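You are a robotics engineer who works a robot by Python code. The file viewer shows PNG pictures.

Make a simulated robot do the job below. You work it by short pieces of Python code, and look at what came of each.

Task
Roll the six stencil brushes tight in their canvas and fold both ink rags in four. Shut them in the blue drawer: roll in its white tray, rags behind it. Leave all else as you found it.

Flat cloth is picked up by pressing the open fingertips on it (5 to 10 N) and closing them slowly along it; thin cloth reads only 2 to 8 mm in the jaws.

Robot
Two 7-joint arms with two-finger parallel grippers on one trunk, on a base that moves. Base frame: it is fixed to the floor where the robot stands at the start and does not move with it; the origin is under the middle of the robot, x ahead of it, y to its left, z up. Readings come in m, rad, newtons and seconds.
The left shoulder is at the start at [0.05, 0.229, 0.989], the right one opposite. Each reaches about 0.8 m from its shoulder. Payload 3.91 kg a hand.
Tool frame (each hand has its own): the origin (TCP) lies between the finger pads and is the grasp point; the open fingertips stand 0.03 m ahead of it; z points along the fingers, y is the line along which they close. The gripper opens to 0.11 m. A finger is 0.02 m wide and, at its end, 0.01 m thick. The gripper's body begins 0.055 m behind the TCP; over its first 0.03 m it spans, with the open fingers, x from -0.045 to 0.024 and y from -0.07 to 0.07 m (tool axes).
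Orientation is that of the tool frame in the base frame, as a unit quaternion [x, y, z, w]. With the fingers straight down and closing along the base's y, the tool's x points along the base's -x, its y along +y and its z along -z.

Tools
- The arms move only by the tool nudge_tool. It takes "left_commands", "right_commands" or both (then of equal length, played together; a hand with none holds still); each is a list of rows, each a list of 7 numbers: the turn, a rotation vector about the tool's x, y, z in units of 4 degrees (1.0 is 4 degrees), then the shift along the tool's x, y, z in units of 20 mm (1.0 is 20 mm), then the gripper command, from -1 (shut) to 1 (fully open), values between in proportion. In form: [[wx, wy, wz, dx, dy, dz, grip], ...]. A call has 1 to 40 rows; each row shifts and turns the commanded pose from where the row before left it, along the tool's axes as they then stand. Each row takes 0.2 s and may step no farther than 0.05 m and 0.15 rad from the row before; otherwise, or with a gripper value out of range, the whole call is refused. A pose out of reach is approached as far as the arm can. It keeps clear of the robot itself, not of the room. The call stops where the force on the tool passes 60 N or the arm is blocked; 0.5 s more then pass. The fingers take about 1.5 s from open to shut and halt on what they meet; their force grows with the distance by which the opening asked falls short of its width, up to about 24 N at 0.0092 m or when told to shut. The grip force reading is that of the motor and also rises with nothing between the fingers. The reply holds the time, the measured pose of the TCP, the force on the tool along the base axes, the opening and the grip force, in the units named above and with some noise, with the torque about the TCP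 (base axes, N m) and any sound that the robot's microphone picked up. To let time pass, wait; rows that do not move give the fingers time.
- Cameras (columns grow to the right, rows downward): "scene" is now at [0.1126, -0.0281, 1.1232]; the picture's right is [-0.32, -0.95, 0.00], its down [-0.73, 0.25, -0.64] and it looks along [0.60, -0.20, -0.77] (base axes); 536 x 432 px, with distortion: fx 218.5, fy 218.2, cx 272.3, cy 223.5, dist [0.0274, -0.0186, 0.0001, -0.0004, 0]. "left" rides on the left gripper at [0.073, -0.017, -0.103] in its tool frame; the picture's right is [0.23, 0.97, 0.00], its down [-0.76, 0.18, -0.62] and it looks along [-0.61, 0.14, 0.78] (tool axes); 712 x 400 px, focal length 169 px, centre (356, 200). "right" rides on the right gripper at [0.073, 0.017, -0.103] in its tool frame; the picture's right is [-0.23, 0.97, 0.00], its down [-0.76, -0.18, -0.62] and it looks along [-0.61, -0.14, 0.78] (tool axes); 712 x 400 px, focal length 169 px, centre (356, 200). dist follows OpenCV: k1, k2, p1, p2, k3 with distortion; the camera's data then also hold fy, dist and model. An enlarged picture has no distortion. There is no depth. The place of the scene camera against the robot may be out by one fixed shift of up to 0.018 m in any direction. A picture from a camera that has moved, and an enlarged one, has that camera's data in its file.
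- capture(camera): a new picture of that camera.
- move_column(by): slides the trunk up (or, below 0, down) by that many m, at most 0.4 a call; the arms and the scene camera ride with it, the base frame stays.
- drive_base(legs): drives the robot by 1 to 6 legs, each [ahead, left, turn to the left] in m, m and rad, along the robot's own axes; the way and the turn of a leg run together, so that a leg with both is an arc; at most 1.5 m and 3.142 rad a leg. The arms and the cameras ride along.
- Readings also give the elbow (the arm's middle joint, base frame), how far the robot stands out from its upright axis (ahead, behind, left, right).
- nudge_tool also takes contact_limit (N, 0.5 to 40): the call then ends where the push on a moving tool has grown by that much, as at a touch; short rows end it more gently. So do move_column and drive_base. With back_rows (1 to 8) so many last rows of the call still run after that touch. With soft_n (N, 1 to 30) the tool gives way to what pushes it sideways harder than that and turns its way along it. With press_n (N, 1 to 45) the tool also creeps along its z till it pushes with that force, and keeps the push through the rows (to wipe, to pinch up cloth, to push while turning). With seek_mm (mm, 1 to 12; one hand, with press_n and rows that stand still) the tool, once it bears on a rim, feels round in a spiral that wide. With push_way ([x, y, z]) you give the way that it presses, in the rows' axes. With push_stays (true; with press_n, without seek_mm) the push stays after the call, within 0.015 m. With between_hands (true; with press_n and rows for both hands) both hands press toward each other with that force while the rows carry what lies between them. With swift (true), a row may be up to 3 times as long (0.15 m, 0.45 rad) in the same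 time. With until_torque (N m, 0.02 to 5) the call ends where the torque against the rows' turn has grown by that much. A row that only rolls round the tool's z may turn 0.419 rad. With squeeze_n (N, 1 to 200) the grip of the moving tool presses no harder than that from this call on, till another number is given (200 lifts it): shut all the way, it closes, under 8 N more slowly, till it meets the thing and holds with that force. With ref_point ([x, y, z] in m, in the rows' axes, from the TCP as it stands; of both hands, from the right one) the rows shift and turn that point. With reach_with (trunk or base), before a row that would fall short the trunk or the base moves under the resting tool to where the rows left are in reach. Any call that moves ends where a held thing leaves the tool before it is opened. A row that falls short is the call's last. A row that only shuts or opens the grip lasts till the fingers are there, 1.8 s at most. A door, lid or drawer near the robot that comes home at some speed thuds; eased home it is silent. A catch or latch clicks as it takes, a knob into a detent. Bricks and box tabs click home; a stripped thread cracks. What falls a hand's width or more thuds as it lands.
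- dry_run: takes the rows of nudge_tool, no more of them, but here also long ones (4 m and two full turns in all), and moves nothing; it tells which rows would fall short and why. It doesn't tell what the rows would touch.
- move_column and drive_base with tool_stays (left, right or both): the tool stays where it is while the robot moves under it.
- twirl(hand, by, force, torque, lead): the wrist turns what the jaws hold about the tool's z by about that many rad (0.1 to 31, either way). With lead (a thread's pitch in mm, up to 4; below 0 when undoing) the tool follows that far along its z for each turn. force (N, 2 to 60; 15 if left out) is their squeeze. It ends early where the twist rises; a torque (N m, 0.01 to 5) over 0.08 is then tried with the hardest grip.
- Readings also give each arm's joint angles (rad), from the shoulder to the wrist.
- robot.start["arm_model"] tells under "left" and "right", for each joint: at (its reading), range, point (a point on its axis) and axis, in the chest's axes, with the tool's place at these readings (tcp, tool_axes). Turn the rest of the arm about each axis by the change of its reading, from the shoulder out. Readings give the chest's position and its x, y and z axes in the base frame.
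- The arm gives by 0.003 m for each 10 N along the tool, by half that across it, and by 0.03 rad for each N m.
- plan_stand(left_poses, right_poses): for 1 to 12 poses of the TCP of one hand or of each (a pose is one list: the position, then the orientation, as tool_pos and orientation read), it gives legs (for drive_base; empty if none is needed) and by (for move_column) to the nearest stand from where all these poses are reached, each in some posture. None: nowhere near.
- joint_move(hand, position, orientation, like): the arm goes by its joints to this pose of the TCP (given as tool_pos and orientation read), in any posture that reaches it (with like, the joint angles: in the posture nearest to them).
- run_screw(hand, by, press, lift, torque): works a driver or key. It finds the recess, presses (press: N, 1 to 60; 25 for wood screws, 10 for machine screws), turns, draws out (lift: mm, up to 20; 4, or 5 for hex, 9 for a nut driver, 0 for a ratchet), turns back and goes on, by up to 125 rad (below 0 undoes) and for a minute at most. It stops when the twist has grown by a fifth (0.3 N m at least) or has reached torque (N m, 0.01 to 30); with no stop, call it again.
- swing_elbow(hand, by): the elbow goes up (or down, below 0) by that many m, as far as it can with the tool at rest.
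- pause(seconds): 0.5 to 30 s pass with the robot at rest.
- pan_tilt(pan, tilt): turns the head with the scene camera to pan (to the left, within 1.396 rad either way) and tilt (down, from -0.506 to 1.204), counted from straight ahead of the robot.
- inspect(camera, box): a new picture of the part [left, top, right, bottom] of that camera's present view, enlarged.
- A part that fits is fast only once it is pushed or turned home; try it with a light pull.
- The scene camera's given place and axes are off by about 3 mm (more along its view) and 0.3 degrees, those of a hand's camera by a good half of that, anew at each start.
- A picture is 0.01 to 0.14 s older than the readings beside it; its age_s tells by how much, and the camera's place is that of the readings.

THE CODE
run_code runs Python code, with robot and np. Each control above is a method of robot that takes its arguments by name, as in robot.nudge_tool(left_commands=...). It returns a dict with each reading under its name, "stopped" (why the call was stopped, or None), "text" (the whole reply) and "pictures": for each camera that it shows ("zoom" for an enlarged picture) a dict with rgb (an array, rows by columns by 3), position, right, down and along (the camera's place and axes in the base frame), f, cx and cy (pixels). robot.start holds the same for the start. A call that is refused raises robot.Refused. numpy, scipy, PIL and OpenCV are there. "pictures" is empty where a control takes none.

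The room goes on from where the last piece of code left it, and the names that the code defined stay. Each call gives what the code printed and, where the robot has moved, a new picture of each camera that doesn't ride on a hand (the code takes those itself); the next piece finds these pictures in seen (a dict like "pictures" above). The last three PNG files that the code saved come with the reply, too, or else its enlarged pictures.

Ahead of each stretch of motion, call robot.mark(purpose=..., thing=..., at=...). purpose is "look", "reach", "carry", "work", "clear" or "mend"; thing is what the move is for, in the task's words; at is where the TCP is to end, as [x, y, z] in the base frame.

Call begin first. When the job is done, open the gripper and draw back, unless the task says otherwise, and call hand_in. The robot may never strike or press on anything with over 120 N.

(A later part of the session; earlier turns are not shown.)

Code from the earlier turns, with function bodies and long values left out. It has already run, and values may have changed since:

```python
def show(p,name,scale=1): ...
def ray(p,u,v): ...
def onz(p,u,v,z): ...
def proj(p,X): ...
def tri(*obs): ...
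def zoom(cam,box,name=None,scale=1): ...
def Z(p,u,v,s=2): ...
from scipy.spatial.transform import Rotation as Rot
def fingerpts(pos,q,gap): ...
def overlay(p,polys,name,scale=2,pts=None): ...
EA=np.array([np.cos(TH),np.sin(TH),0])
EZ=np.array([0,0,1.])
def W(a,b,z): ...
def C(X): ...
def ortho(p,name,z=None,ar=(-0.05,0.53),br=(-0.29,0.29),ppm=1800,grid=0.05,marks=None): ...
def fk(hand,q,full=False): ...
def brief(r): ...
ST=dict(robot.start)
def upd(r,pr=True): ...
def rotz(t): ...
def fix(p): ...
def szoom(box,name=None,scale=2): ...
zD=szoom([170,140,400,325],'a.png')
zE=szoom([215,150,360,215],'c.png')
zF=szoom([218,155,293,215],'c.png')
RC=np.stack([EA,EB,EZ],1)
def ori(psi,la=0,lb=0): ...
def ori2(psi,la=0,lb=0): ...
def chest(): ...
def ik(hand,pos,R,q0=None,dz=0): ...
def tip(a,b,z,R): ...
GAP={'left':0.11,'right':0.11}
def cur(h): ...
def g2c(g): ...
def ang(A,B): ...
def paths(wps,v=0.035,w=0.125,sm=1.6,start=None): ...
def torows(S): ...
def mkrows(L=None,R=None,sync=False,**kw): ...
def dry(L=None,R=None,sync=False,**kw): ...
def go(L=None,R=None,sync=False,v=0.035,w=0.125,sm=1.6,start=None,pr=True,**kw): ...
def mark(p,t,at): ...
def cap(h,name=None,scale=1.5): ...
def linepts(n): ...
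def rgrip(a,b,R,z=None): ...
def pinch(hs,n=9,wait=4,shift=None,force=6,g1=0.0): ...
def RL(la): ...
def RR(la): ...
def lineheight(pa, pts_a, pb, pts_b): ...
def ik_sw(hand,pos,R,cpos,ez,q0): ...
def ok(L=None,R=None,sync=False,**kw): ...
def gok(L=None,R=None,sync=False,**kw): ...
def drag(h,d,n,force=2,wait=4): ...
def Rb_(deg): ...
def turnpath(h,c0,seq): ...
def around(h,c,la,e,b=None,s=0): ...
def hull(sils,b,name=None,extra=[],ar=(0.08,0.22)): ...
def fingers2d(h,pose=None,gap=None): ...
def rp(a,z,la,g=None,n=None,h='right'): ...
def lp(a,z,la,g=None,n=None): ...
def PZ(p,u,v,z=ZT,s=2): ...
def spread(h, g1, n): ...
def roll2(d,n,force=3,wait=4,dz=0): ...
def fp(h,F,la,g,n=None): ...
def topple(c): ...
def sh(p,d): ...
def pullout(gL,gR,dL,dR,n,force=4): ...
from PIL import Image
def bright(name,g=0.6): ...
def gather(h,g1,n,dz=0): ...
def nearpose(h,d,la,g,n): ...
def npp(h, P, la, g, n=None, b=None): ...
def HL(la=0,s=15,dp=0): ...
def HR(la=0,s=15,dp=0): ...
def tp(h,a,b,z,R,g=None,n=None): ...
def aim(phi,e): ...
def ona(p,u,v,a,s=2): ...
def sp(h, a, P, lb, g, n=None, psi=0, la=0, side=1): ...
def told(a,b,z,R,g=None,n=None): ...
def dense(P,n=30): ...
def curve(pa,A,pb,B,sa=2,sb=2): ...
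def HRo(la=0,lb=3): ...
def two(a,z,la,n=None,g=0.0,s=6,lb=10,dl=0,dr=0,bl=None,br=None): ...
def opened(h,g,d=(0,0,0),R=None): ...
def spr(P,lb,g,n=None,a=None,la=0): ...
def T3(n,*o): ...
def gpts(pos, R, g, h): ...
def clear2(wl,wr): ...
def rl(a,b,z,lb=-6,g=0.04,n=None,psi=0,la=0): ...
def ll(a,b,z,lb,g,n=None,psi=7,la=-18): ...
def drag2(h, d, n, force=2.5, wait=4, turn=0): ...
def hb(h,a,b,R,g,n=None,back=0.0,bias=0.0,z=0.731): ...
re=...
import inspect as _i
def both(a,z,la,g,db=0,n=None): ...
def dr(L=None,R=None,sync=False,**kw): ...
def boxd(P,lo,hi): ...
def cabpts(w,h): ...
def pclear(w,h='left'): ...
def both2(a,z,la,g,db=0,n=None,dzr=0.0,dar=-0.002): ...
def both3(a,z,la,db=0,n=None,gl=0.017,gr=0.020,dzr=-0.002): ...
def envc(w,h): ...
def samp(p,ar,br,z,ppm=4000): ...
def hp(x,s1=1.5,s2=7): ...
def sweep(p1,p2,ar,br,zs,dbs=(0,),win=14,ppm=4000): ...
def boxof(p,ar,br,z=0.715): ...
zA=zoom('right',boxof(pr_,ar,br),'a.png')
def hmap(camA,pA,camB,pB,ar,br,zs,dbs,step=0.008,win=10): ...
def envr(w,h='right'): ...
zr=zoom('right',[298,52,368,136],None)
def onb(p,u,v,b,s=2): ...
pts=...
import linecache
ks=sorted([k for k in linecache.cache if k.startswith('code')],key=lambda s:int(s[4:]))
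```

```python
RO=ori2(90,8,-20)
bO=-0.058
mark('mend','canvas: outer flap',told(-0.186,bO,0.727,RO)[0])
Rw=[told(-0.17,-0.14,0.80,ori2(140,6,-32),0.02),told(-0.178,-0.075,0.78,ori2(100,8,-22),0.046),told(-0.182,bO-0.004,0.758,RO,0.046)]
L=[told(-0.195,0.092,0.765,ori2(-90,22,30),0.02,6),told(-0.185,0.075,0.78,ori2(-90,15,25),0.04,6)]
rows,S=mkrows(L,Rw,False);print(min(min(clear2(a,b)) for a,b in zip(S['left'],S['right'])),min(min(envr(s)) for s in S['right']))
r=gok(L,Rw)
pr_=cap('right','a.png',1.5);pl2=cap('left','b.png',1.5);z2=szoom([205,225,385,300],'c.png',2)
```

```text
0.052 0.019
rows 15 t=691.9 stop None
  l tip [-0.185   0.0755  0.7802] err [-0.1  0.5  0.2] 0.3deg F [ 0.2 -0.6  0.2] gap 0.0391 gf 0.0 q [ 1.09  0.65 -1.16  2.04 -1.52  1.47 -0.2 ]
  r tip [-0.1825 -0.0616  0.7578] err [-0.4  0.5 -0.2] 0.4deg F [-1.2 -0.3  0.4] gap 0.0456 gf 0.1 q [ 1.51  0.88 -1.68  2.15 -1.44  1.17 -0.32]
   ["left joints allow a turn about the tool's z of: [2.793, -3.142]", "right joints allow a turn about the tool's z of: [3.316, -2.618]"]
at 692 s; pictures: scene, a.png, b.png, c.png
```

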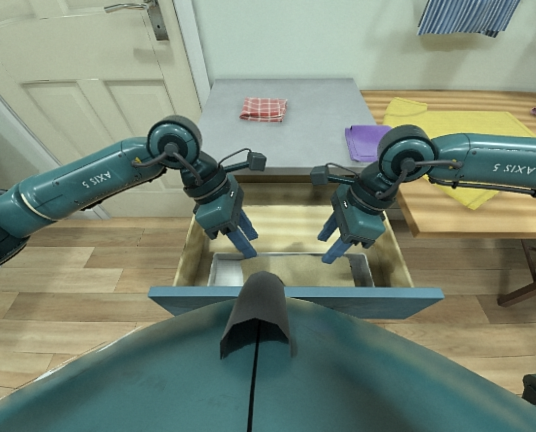

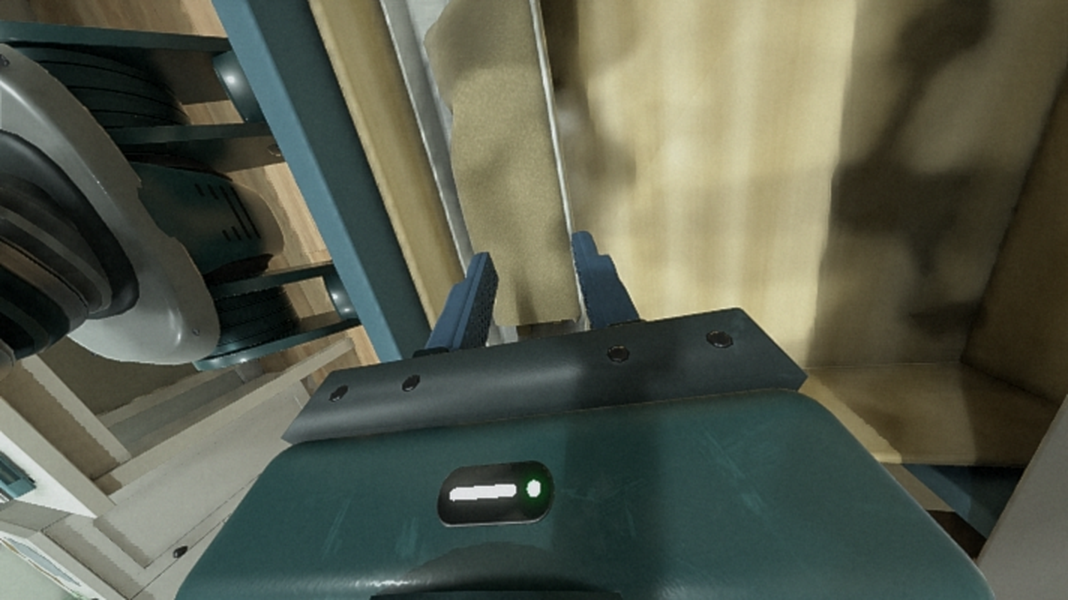

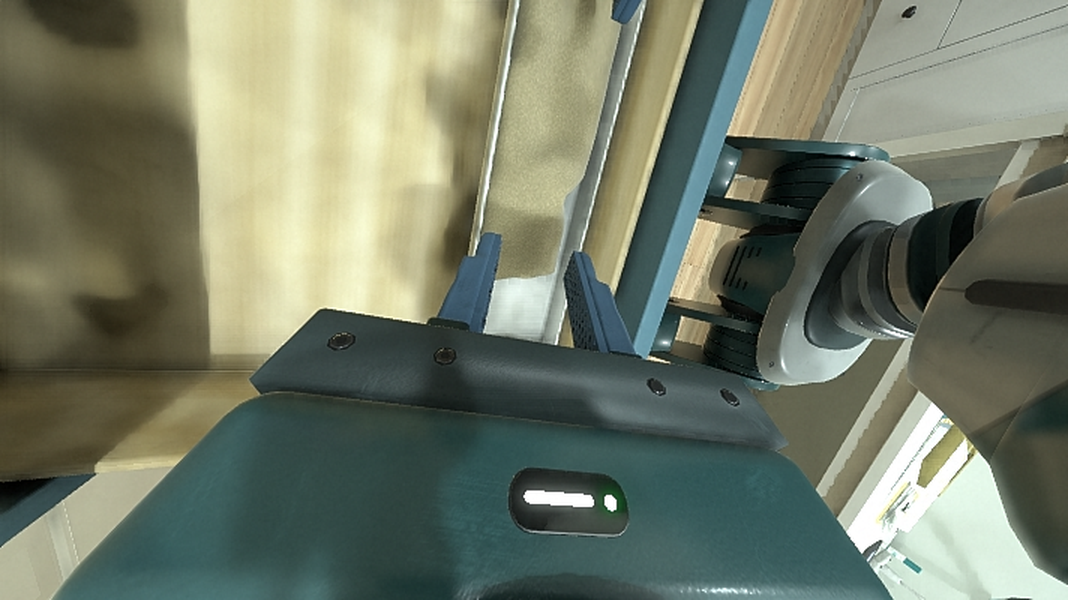

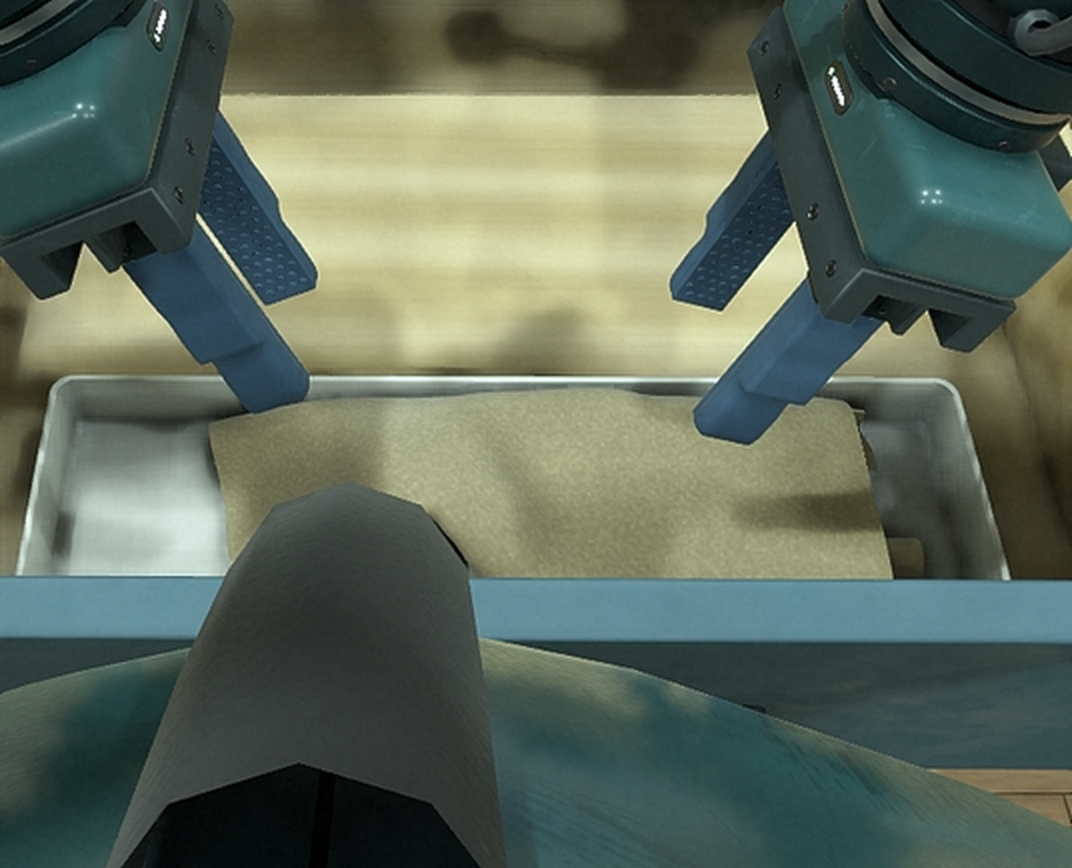

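```python
ar=(-0.255,-0.16);br=(-0.11,-0.01)
zN=zoom('right',boxof(pr_,ar,br),'a.png',1.5)
zs=np.arange(0.69,0.75,0.001)
for zO in (zA,zr):
    sc,db,V,aa,bb=sweep(zN,zO,ar,br,zs,dbs=np.arange(-0.012,0.006,0.0008),win=10)
    H=zs[V.argmax(0)];M=V.max(0);k=32;js=range(k//2,H.shape[1],k)
    print('score %.2f db %.4f'%(sc,db));print('       '+' '.join('%5.0f'%(bb[j]*1000) for j in js))
    for i in range(8,len(aa),24): print('%6.3f '%aa[i]+' '.join(('%5.0f'%(H[i,j]*1000) if M[i,j]>0.5 else '    .') for j in js))
print(C(zN['position']),C(zA['position']),C(zr['position']))
```

```text
score 0.68 db -0.0032
         -14   -22   -30   -38   -46   -54   -62   -70   -78   -86   -94  -102
-0.162   737     .   707   707   707   708   708   709   709   708     .   693
-0.168   745     .   707   707   706   707   694   695   695   695   694   693
-0.174   750     .     .     .     .     .     .     .     .     .   705   704
-0.180     .     .   709   710   710   740     .   710   710   708   707   706
-0.186     .   708   708   708   709   709     .   710   709   708   708   707
-0.192   707   707   706   706   706   706   707   707   708   707   706   706
-0.198   706   705   705   704   704   704   704   705   705   705   705     .
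-0.204   705   704   704   704   703   703   703   703   703   703   729     .
-0.210   705   704   704   704   703   703   703   703     .     .     .     .
-0.216   704   704   703   703   703   703   703     .     .     .     .     .
-0.222     .     .   702   702   702   702   702     .     .   694   695     .
-0.228   746     .   700     .     .   700     .     .     .   692   694   696
-0.234   703   700   698   697     .     .     .     .     .     .     .   699
-0.240   702   700   697   696   696     .     .     .     .     .     .     .
-0.246     .     .   697   695   694     .     .     .     .     .     .     .
-0.252   719   692   694   720   693   720   720   721     .     .     .     .
score 0.72 db -0.0040
         -14   -22   -30   -38   -46   -54   -62   -70   -78   -86   -94  -102
-0.162   742   711   711   711   711   711   713   714   714   713   712   711
-0.168   711   711   711   711   711   710   711   698   698   711   710   710
-0.174   712   713   713   713   710   709   710     .     .   710   710   710
-0.180   713   713   713   713     .     .     .   714   714   713   712   711
-0.186   712   711     .   711     .     .     .     .   713   712   712   711
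-0.192   711   710     .   709   709     .     .     .     .   711   711   710
-0.198   709   708   708   708   708   708     .     .   708     .     .     .
-0.204   708   708   708   707   707   707   707   707     .     .   706     .
-0.210   708   708   708   707   707   707   707   707     .     .     .     .
-0.216   707   707   707     .   707   707   706   706     .   706   706   706
-0.222   707     .     .     .   705     .     .     .     .     .     .     .
-0.228     .   704     .     .     .     .     .     .     .     .     .     .
-0.234     .   704   701   747   744   742     .     .     .     .     .     .
-0.240   710   708   749   746   743   740   737     .     .     .     .     .
-0.246   710   707   704   700   696   740   737   736     .     .     .     .
-0.252   709   707   704   700   695   693   736     .     .     .     .     .
[-0.1441 -0.038   0.9039] [-0.2523 -0.0286  0.91  ] [-0.2244 -0.2869  0.9158]
at 692 s; pictures: a.png
```

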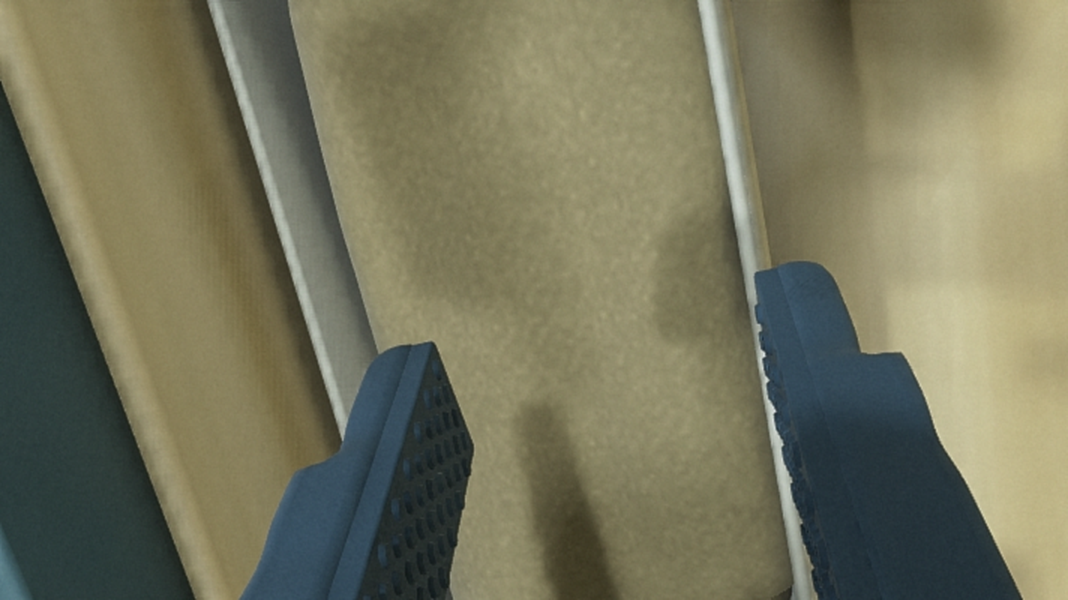

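```python
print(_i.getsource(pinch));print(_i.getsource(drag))
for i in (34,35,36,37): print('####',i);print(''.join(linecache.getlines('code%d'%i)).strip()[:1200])
RO=ori2(90,0,-8)
print(envr(told(-0.1945,bO,0.706,RO,0.028)))
print(PZ(zN,722,100,0.711,1.5),PZ(zN,770,400,0.711,1.5),PZ(zN,705,100,0.711,1.5),PZ(zN,750,300,0.711,1.5))
```

```text
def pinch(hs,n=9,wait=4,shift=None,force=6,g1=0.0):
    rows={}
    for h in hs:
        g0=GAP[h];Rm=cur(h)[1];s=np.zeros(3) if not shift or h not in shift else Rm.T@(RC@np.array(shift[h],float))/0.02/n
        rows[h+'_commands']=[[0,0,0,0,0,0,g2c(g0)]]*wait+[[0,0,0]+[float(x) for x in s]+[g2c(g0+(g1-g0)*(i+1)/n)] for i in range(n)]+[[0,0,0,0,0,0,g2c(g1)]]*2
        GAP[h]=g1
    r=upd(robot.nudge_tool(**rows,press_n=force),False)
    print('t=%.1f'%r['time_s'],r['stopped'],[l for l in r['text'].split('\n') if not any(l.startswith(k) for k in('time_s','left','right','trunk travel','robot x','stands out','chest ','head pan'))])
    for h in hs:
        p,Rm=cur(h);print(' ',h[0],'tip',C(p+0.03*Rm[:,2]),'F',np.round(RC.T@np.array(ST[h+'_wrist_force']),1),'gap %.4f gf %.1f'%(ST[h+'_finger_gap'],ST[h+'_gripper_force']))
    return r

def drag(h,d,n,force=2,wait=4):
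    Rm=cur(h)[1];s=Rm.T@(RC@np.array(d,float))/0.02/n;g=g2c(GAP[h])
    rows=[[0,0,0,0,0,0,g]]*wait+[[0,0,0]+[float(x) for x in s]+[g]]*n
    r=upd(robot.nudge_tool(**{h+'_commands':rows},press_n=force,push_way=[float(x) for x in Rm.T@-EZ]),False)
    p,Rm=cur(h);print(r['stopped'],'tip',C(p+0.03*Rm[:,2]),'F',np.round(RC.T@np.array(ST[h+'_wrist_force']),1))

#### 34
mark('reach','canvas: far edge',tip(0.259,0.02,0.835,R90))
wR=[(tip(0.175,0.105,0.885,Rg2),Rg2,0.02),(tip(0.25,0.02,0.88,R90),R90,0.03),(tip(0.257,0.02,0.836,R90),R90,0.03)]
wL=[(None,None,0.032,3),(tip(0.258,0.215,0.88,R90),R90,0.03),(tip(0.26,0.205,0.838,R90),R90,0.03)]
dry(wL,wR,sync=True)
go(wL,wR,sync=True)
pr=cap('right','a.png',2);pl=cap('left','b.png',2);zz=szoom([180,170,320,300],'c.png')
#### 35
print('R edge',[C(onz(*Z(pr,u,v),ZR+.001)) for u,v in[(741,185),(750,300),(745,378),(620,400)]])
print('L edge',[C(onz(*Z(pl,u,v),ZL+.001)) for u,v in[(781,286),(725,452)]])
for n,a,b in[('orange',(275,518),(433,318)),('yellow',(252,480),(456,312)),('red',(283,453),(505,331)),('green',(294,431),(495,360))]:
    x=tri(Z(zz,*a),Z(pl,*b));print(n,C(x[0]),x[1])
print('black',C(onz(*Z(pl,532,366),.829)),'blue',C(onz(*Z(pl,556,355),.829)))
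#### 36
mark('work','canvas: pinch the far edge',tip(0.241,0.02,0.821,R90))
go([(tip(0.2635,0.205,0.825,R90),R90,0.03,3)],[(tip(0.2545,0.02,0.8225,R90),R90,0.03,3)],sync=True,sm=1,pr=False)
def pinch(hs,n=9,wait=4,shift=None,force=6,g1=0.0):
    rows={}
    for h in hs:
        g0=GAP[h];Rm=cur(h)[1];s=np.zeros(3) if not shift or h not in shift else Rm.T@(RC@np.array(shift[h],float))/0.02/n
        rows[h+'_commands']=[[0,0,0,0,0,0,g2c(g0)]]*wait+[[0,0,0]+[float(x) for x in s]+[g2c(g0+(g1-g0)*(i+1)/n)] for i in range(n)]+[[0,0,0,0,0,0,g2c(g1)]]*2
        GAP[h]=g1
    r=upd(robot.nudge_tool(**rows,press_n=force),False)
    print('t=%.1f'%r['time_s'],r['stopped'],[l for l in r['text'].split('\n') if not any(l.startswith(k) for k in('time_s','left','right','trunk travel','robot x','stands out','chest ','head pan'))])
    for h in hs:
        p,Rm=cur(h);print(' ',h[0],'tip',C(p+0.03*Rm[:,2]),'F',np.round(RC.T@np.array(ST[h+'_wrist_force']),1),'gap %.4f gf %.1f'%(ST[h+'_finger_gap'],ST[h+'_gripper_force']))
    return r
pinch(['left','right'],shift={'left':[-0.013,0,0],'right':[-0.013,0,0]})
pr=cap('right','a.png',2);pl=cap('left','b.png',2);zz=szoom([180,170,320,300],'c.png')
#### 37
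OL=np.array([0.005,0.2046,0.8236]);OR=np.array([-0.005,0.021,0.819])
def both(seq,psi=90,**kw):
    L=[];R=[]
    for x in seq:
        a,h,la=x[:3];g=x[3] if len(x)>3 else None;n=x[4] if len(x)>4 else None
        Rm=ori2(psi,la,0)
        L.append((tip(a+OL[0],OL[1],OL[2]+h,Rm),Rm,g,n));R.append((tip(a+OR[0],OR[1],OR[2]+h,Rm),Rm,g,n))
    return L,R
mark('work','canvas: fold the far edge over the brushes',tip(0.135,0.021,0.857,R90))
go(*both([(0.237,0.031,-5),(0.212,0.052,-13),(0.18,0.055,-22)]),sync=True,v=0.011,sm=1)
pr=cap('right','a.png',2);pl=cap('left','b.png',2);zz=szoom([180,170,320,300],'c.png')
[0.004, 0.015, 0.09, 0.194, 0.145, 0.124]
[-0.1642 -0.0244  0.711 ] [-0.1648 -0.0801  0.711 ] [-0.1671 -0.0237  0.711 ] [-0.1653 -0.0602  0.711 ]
at 692 s; pictures: none, as the robot has not moved
```

```python
RO=ori2(90,0.5,-5);bO=-0.06
r=gok(None,[told(-0.192,bO,0.735,ori2(90,3,-9),0.030,3),told(-0.1935,bO,0.7125,RO,0.028,4)],sm=1.0,squeeze_n=8)
mark('mend','canvas: pinch the outer flap',told(-0.1935,bO,0.705,RO)[0])
r=pinch(['right'],n=8,wait=4,force=5)
pr_=cap('right','a.png',1.5);pl2=cap('left','b.png',1.5);z2=szoom([265,235,385,300],'c.png',2)
```

```text
rows 8 t=693.9 stop None
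  r tip [-0.1939 -0.0605  0.7126] err [-0.5 -0.4  0.1] 0.3deg F [-1.2 -0.4  0.5] gap 0.0277 gf 0.0 q [ 1.51  0.69 -1.81  2.22 -1.78  1.29 -0.02]
   ["right joints allow a turn about the tool's z of: [3.142, -2.967]"]
t=702.3 None []
  r tip [-0.1935 -0.0583  0.6985] F [-1.  -0.7  5.3] gap 0.0000 gf 1.1
at 702 s; pictures: scene, a.png, b.png, c.png
```

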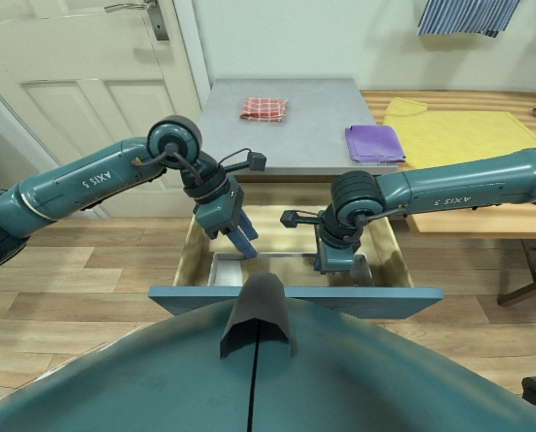

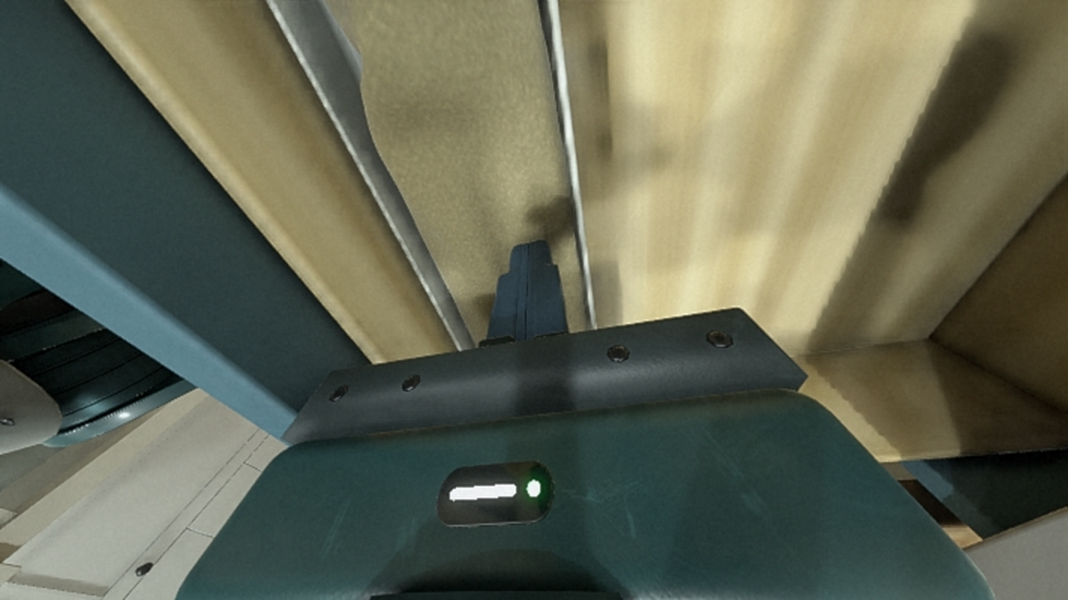

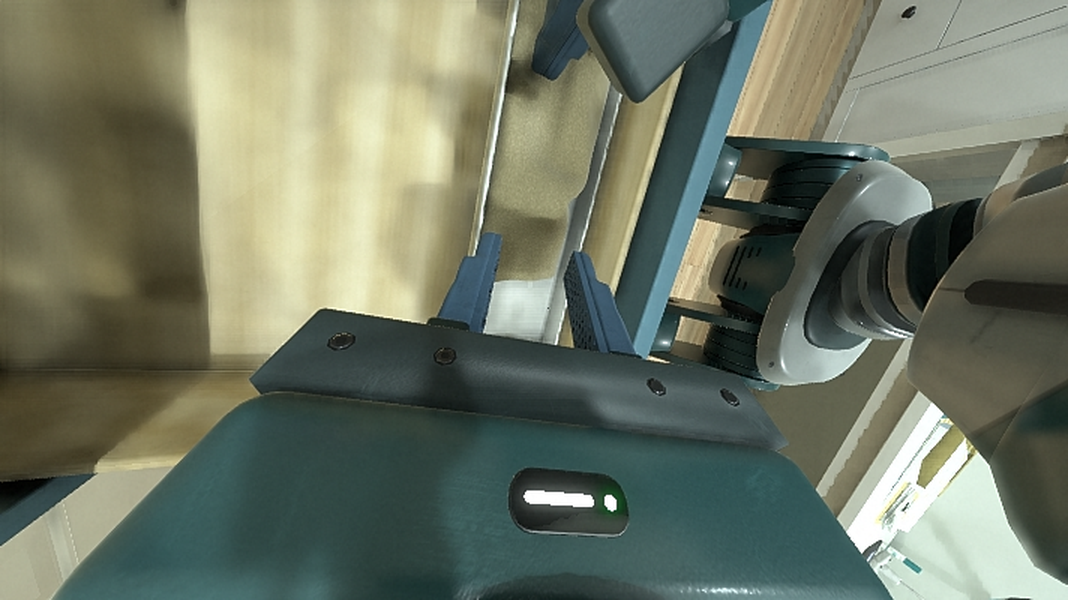

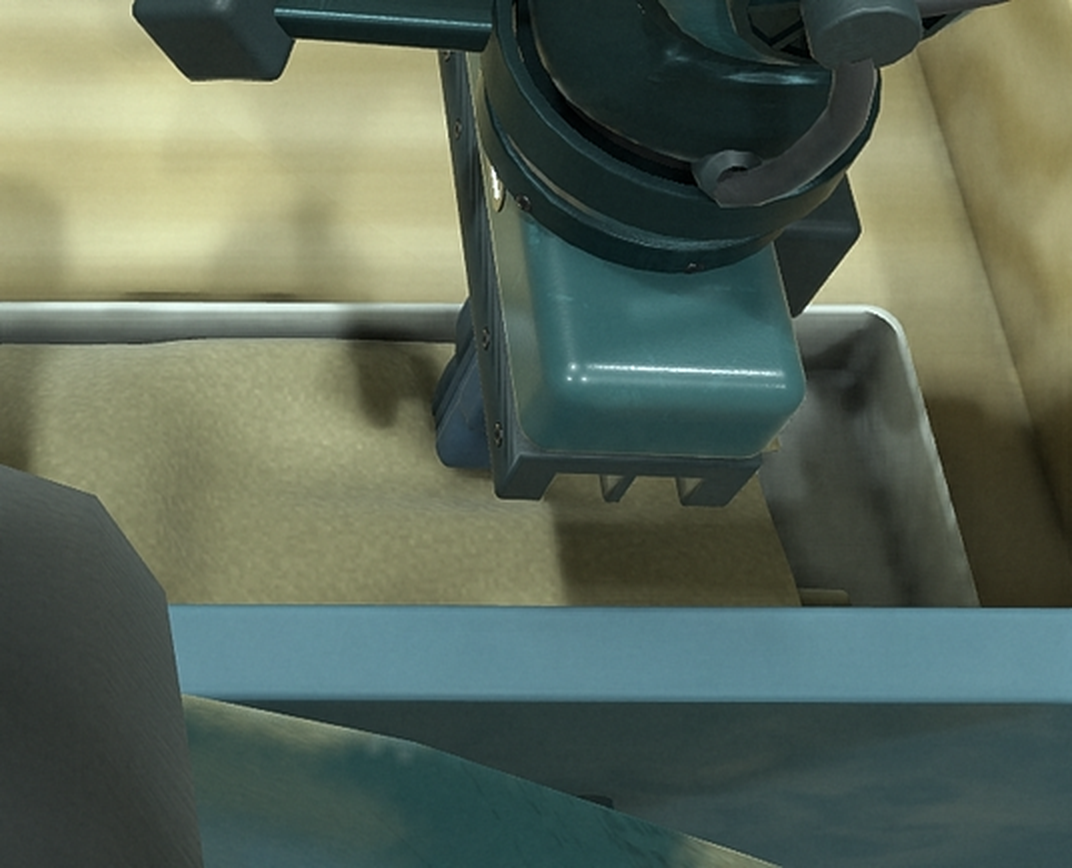

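```python
print([k for k in ST.keys()])
print(ST.get('right_wrist_torque'),ST['right_wrist_force'])
print([l for l in r['text'].split('\n') if 'torque' in l])
w=cur('right')+(0.0,);print(envr(w))
zr4=zoom('right',[290,100,430,240],'a.png',1.5)
zl4=zoom('left',[310,0,430,90],'b.png',1.5)
```

```text
['stopped', 'text', 'time_s', 'left_tool_pos', 'left_orientation', 'left_wrist_force', 'left_torque', 'left_finger_gap', 'left_gripper_force', 'left_joint angles', 'left_elbow', 'right_tool_pos', 'right_orientation', 'right_wrist_force', 'right_torque', 'right_finger_gap', 'right_gripper_force', 'right_joint angles', 'right_elbow', 'trunk travel left (down, up)', 'robot x, y, heading', 'stands out', 'chest position', 'chest axes', 'head pan, tilt', 'pictures', 'arm_model', "left joints allow a turn about the tool's z of", "right joints allow a turn about the tool's z of", 'stopped in row 10 (right hand)', 'stopped in row 8 (left hand)', 'left_mean force', 'right_mean force', 'stopped in row 7 (right hand)', 'stopped in row 13 (right hand)', 'right hand out of reach, approached as far as the arm can', 'stopped in row 6 (left hand)', 'stopped in row 6 (right hand)', 'stopped in row 11 (left hand)', 'stopped in row 10 (left hand)', 'heard', 'stopped in row 5 (right hand)']
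None [-1.2, -0.2, 5.3]
['left_torque: [0.03, 0.02, -0.03]', 'right_torque: [-0.02, -0.15, -0.01]']
[0.006, 0.009, 0.094, 0.184, 0.149, 0.123]
at 702 s; pictures: a.png, b.png
```

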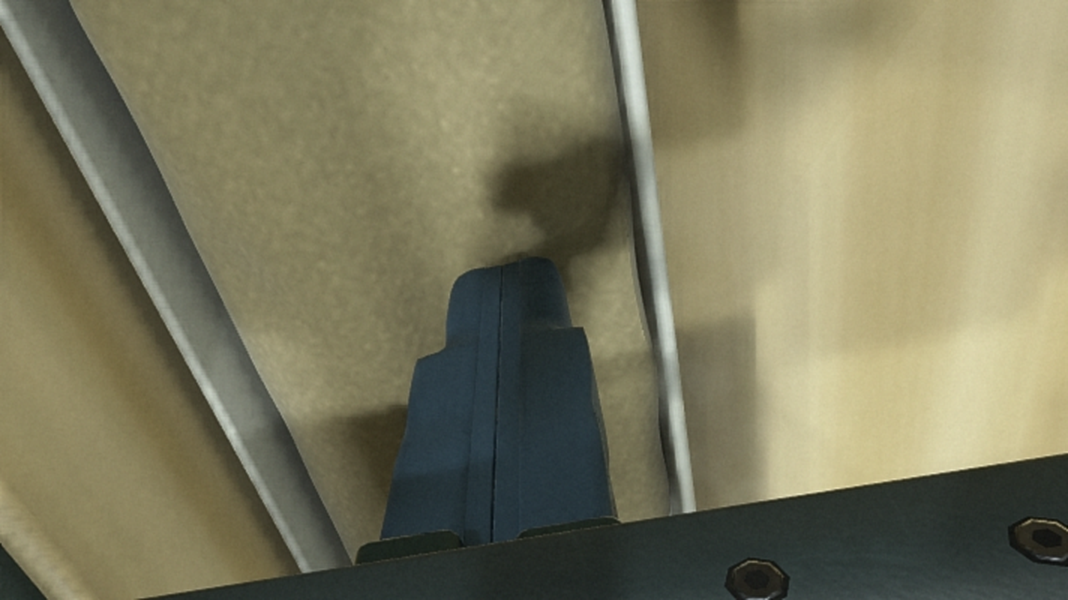

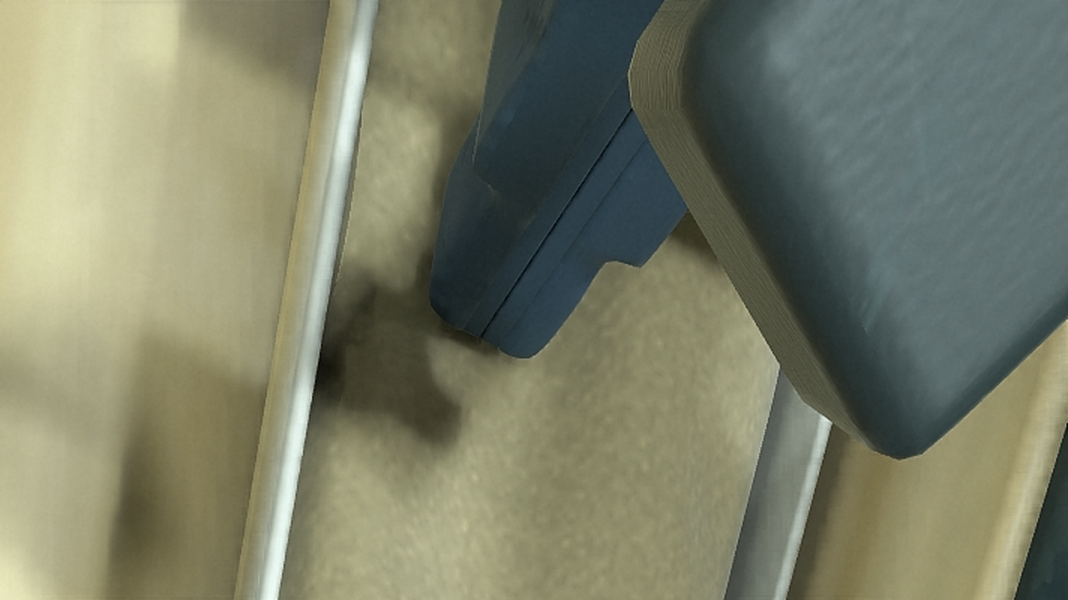

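```python
def rock(h,d,R1,n,force=3,wait=1):
    p,Rm=cur(h);g=g2c(GAP[h]);rows=[[0,0,0,0,0,0,g]]*wait
    t0=p+0.03*Rm[:,2];pp,Rp_=p,Rm;rv=Rot.from_matrix(R1@Rm.T).as_rotvec();cl=[]
    for i in range(1,n+1):
        s=i/n
        R=Rot.from_rotvec(rv*s).as_matrix()@Rm;q=t0+RC@np.array(d,float)*s-0.03*R[:,2]
        rows.append([float(x) for x in Rot.from_matrix(Rp_.T@R).as_rotvec()/np.radians(4)]+[float(x) for x in Rp_.T@(q-pp)/0.02]+[g]);pp,Rp_=q,R
        cl.append(envr((q,R,GAP[h]),h)[:2])
    print(cl)
    r=upd(robot.nudge_tool(**{h+'_commands':rows},press_n=force,push_way=[float(x) for x in Rm.T@-EZ]),False)
    p,Rm=cur(h);print(r['stopped'],'tip',C(p+0.03*Rm[:,2]),'F',np.round(RC.T@np.array(ST[h+'_wrist_force']),1),[l for l in r['text'].split('\n') if 'heard' in l])
mark('mend','canvas: draw the pouch off the rear wall',told(-0.217,bO,0.702,RO)[0])
rock('right',[-0.024,0,0.003],ori2(90,19,-8),8,force=3)
pr_=cap('right','a.png',1.5);pl2=cap('left','b.png',1.5);z2=szoom([205,225,385,300],'c.png',2)
```

```text
[[0.006, 0.012], [0.007, 0.014], [0.007, 0.017], [0.008, 0.019], [0.009, 0.021], [0.011, 0.022], [0.013, 0.023], [0.015, 0.02]]
None tip [-0.2179 -0.0591  0.7021] F [-0.8 -0.6  0.7] []
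at 705 s; pictures: scene, a.png, b.png, c.png
```

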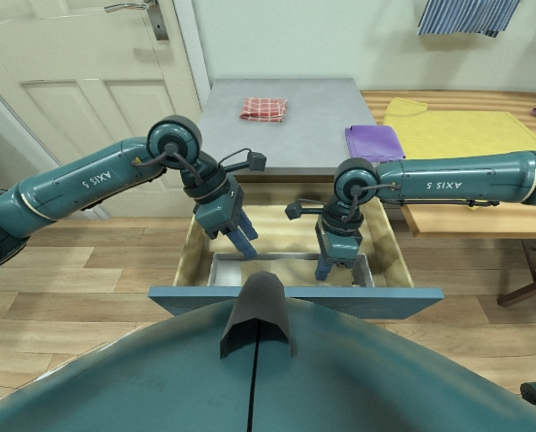

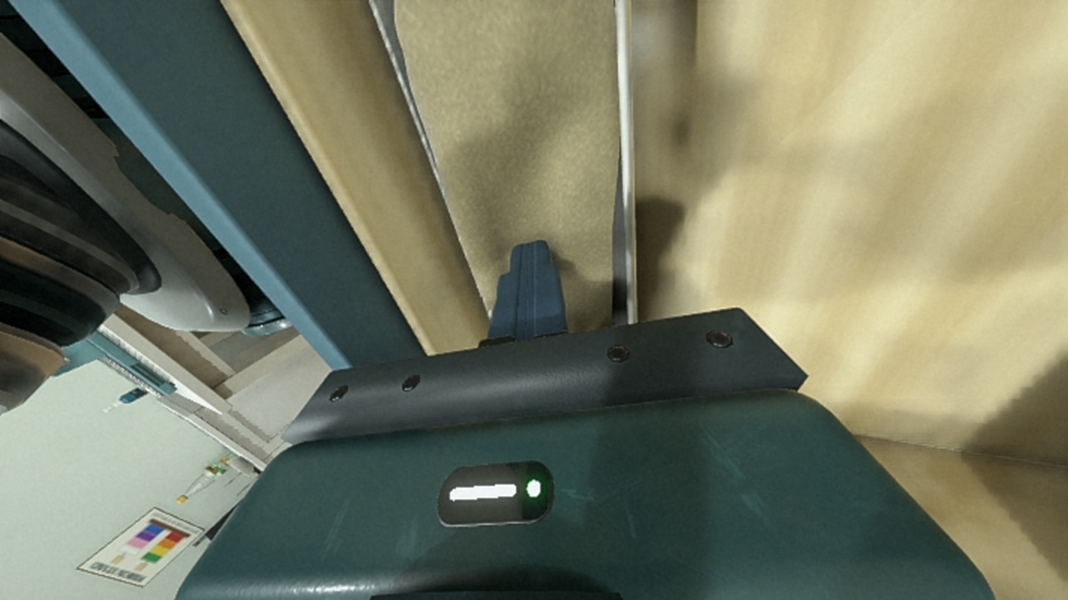

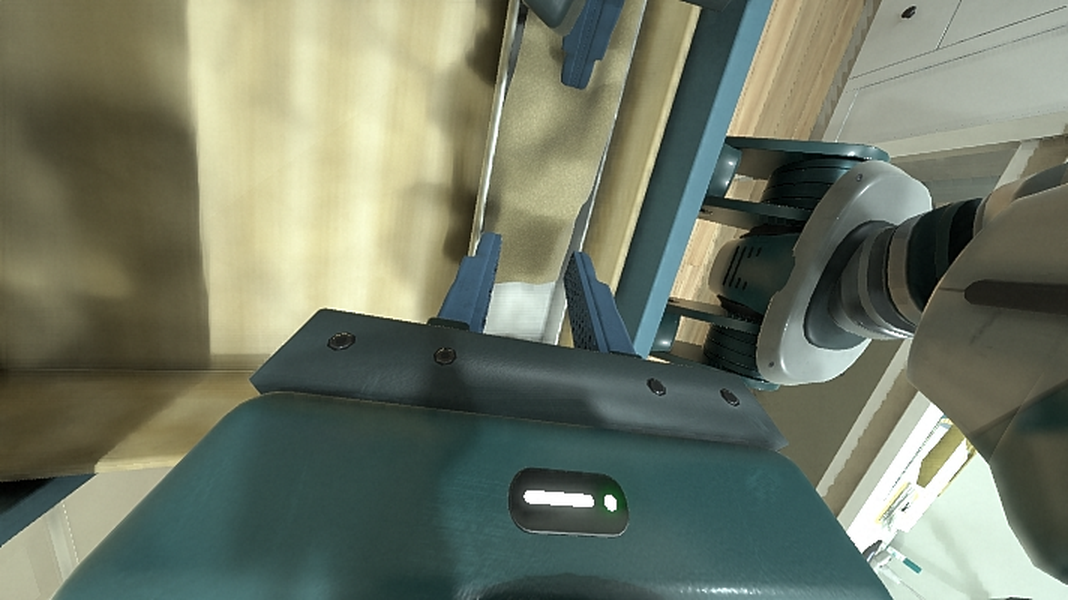

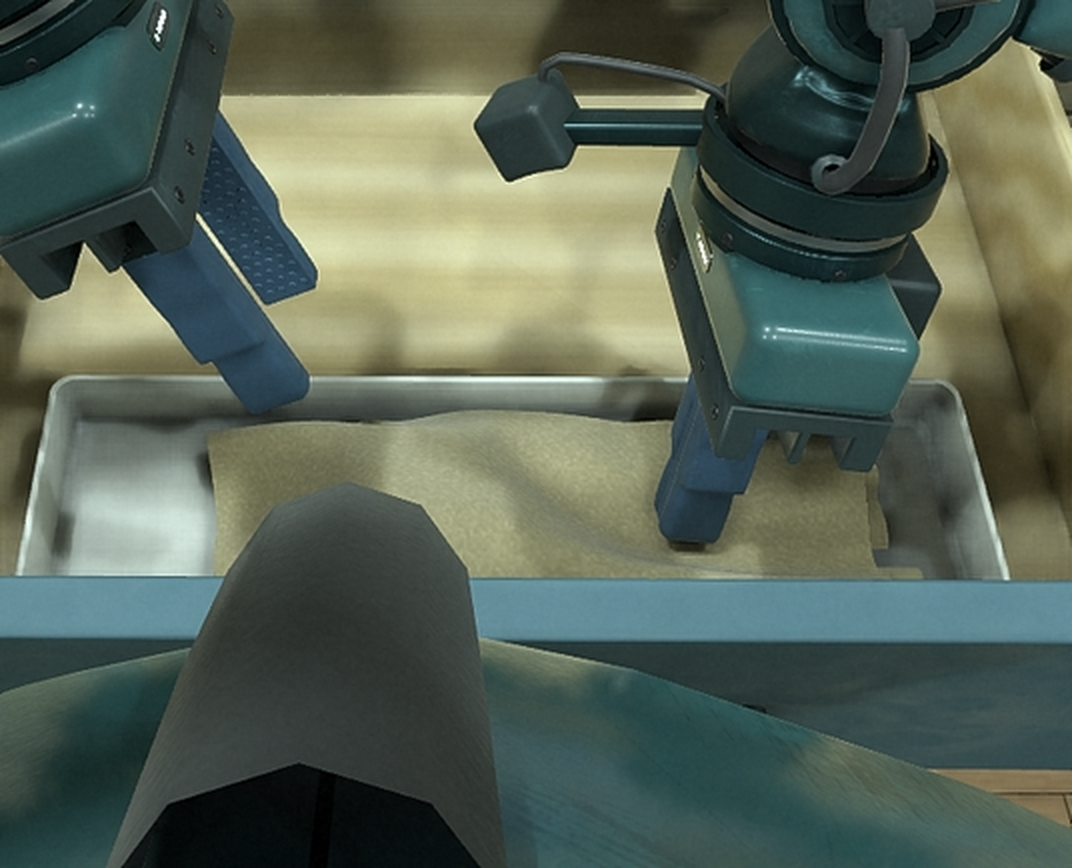

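```python
zr4=zoom('right',[260,20,450,230],'a.png',2)
ortho(pr_,'b.png',z=0.70,ar=(-0.28,-0.14),br=(-0.15,0.12),ppm=4000,grid=0.02)
z2=szoom([325,248,385,295],'c.png',2)
print(C(pr_['position']))
```

```text
[-0.1545 -0.005   0.8306]
at 705 s; pictures: a.png, b.png, c.png
```

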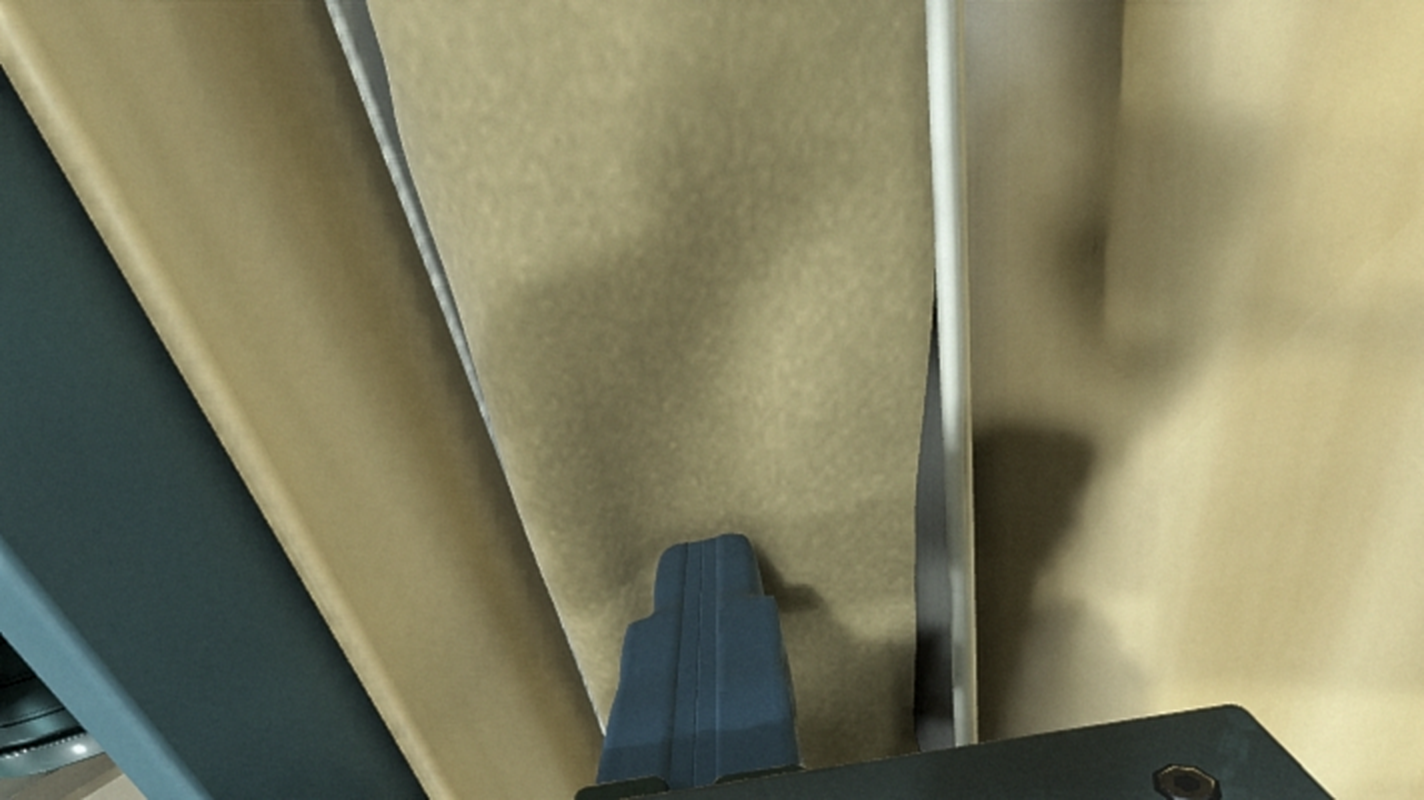

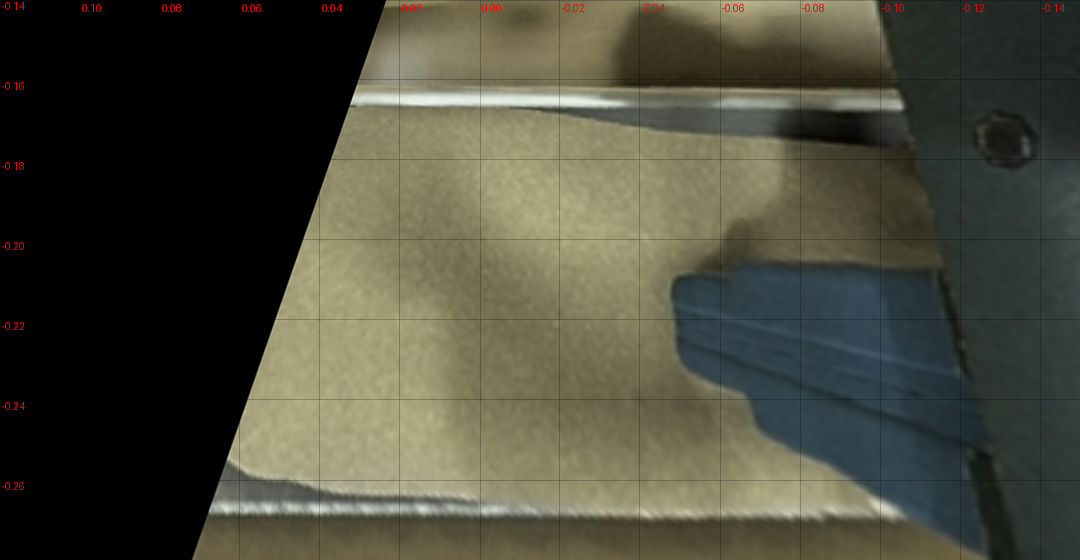

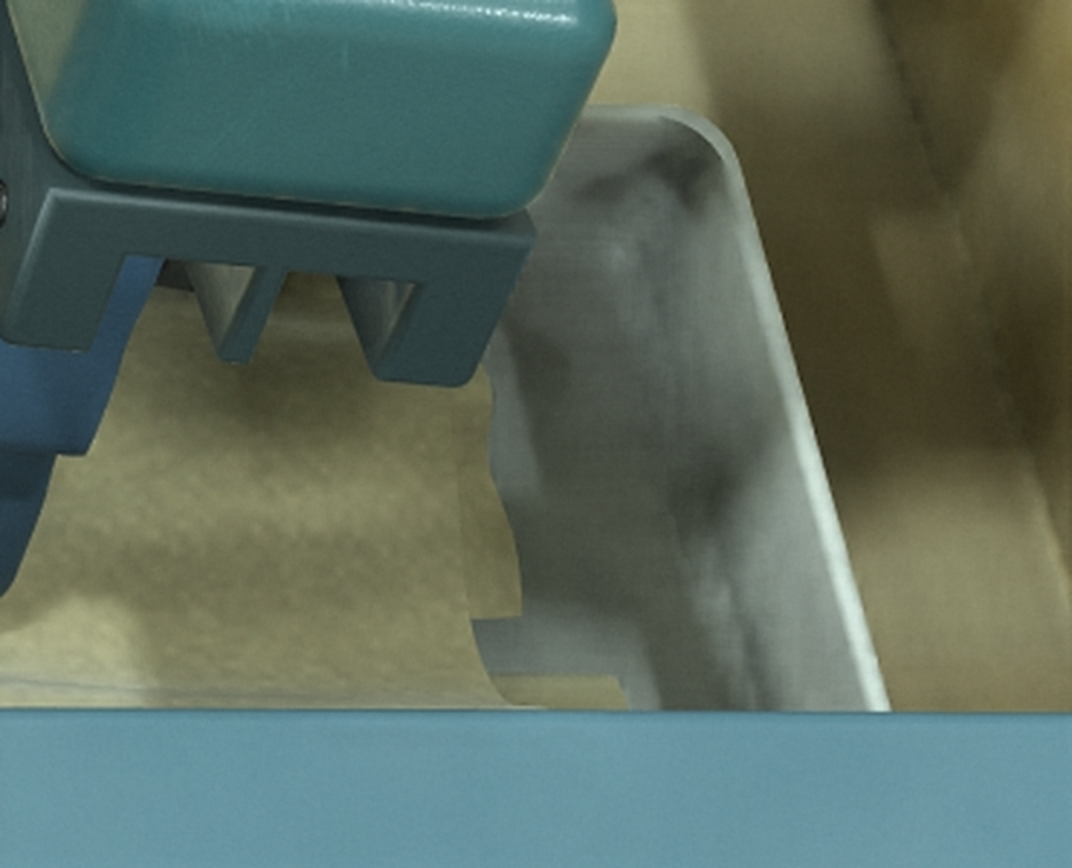

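```python
def rpad(h,P,R,g,n=None,b=0.0):
    # pose by the tip edge of the rear pad (told frame)
    y=R[:,1]*np.sign(R[:,1]@EA);T=W(P[0],b,P[1])-y*g/2
    w=(T-R[:,2]*0.03,R,g);return w+(n,) if n else w
RG_=ori2(90,10,-11);bO=-0.092
Rw=[told(-0.215,-0.065,0.722,ori2(90,16,-9),0.015,2),rpad('right',(-0.181,0.724),RG_,0.056,4,bO),rpad('right',(-0.1795,0.708),RG_,0.056,3,bO)]
W2=[rpad('right',(-0.1805,0.694),RG_,0.056,4,bO)]
print(envr(W2[0][:3]))
mark('mend','canvas: gather the pouch',W2[0][0])
r=gok(None,Rw,sm=1.0)
r=go(None,W2,sm=0,contact_limit=4)
pr_=cap('right','a.png',1.5);z2=szoom([285,235,385,300],'c.png',2)
```

```text
[0.006, 0.001, 0.05, 0.23, 0.103, 0.116]
rows 10 t=707.0 stop None
  r tip [-0.2069 -0.0922  0.7132] err [ 0.3 -0.3  0.3] 0.2deg F [-1.3 -0.6  0.7] gap 0.0556 gf 0.1 q [ 1.44  0.88 -1.75  2.18 -1.58  1.25 -0.28]
   ["right joints allow a turn about the tool's z of: [3.142, -2.618]"]
rows 4 t=708.2 stop None
  r tip [-0.2082 -0.0913  0.6992] err [0.  0.6 0.3] 0.3deg F [-1.  -0.3  0.8] gap 0.0556 gf 0.1 q [ 1.41  0.87 -1.76  2.17 -1.61  1.23 -0.28]
   ["right joints allow a turn about the tool's z of: [3.142, -2.618]"]
at 708 s; pictures: scene, a.png, c.png
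```

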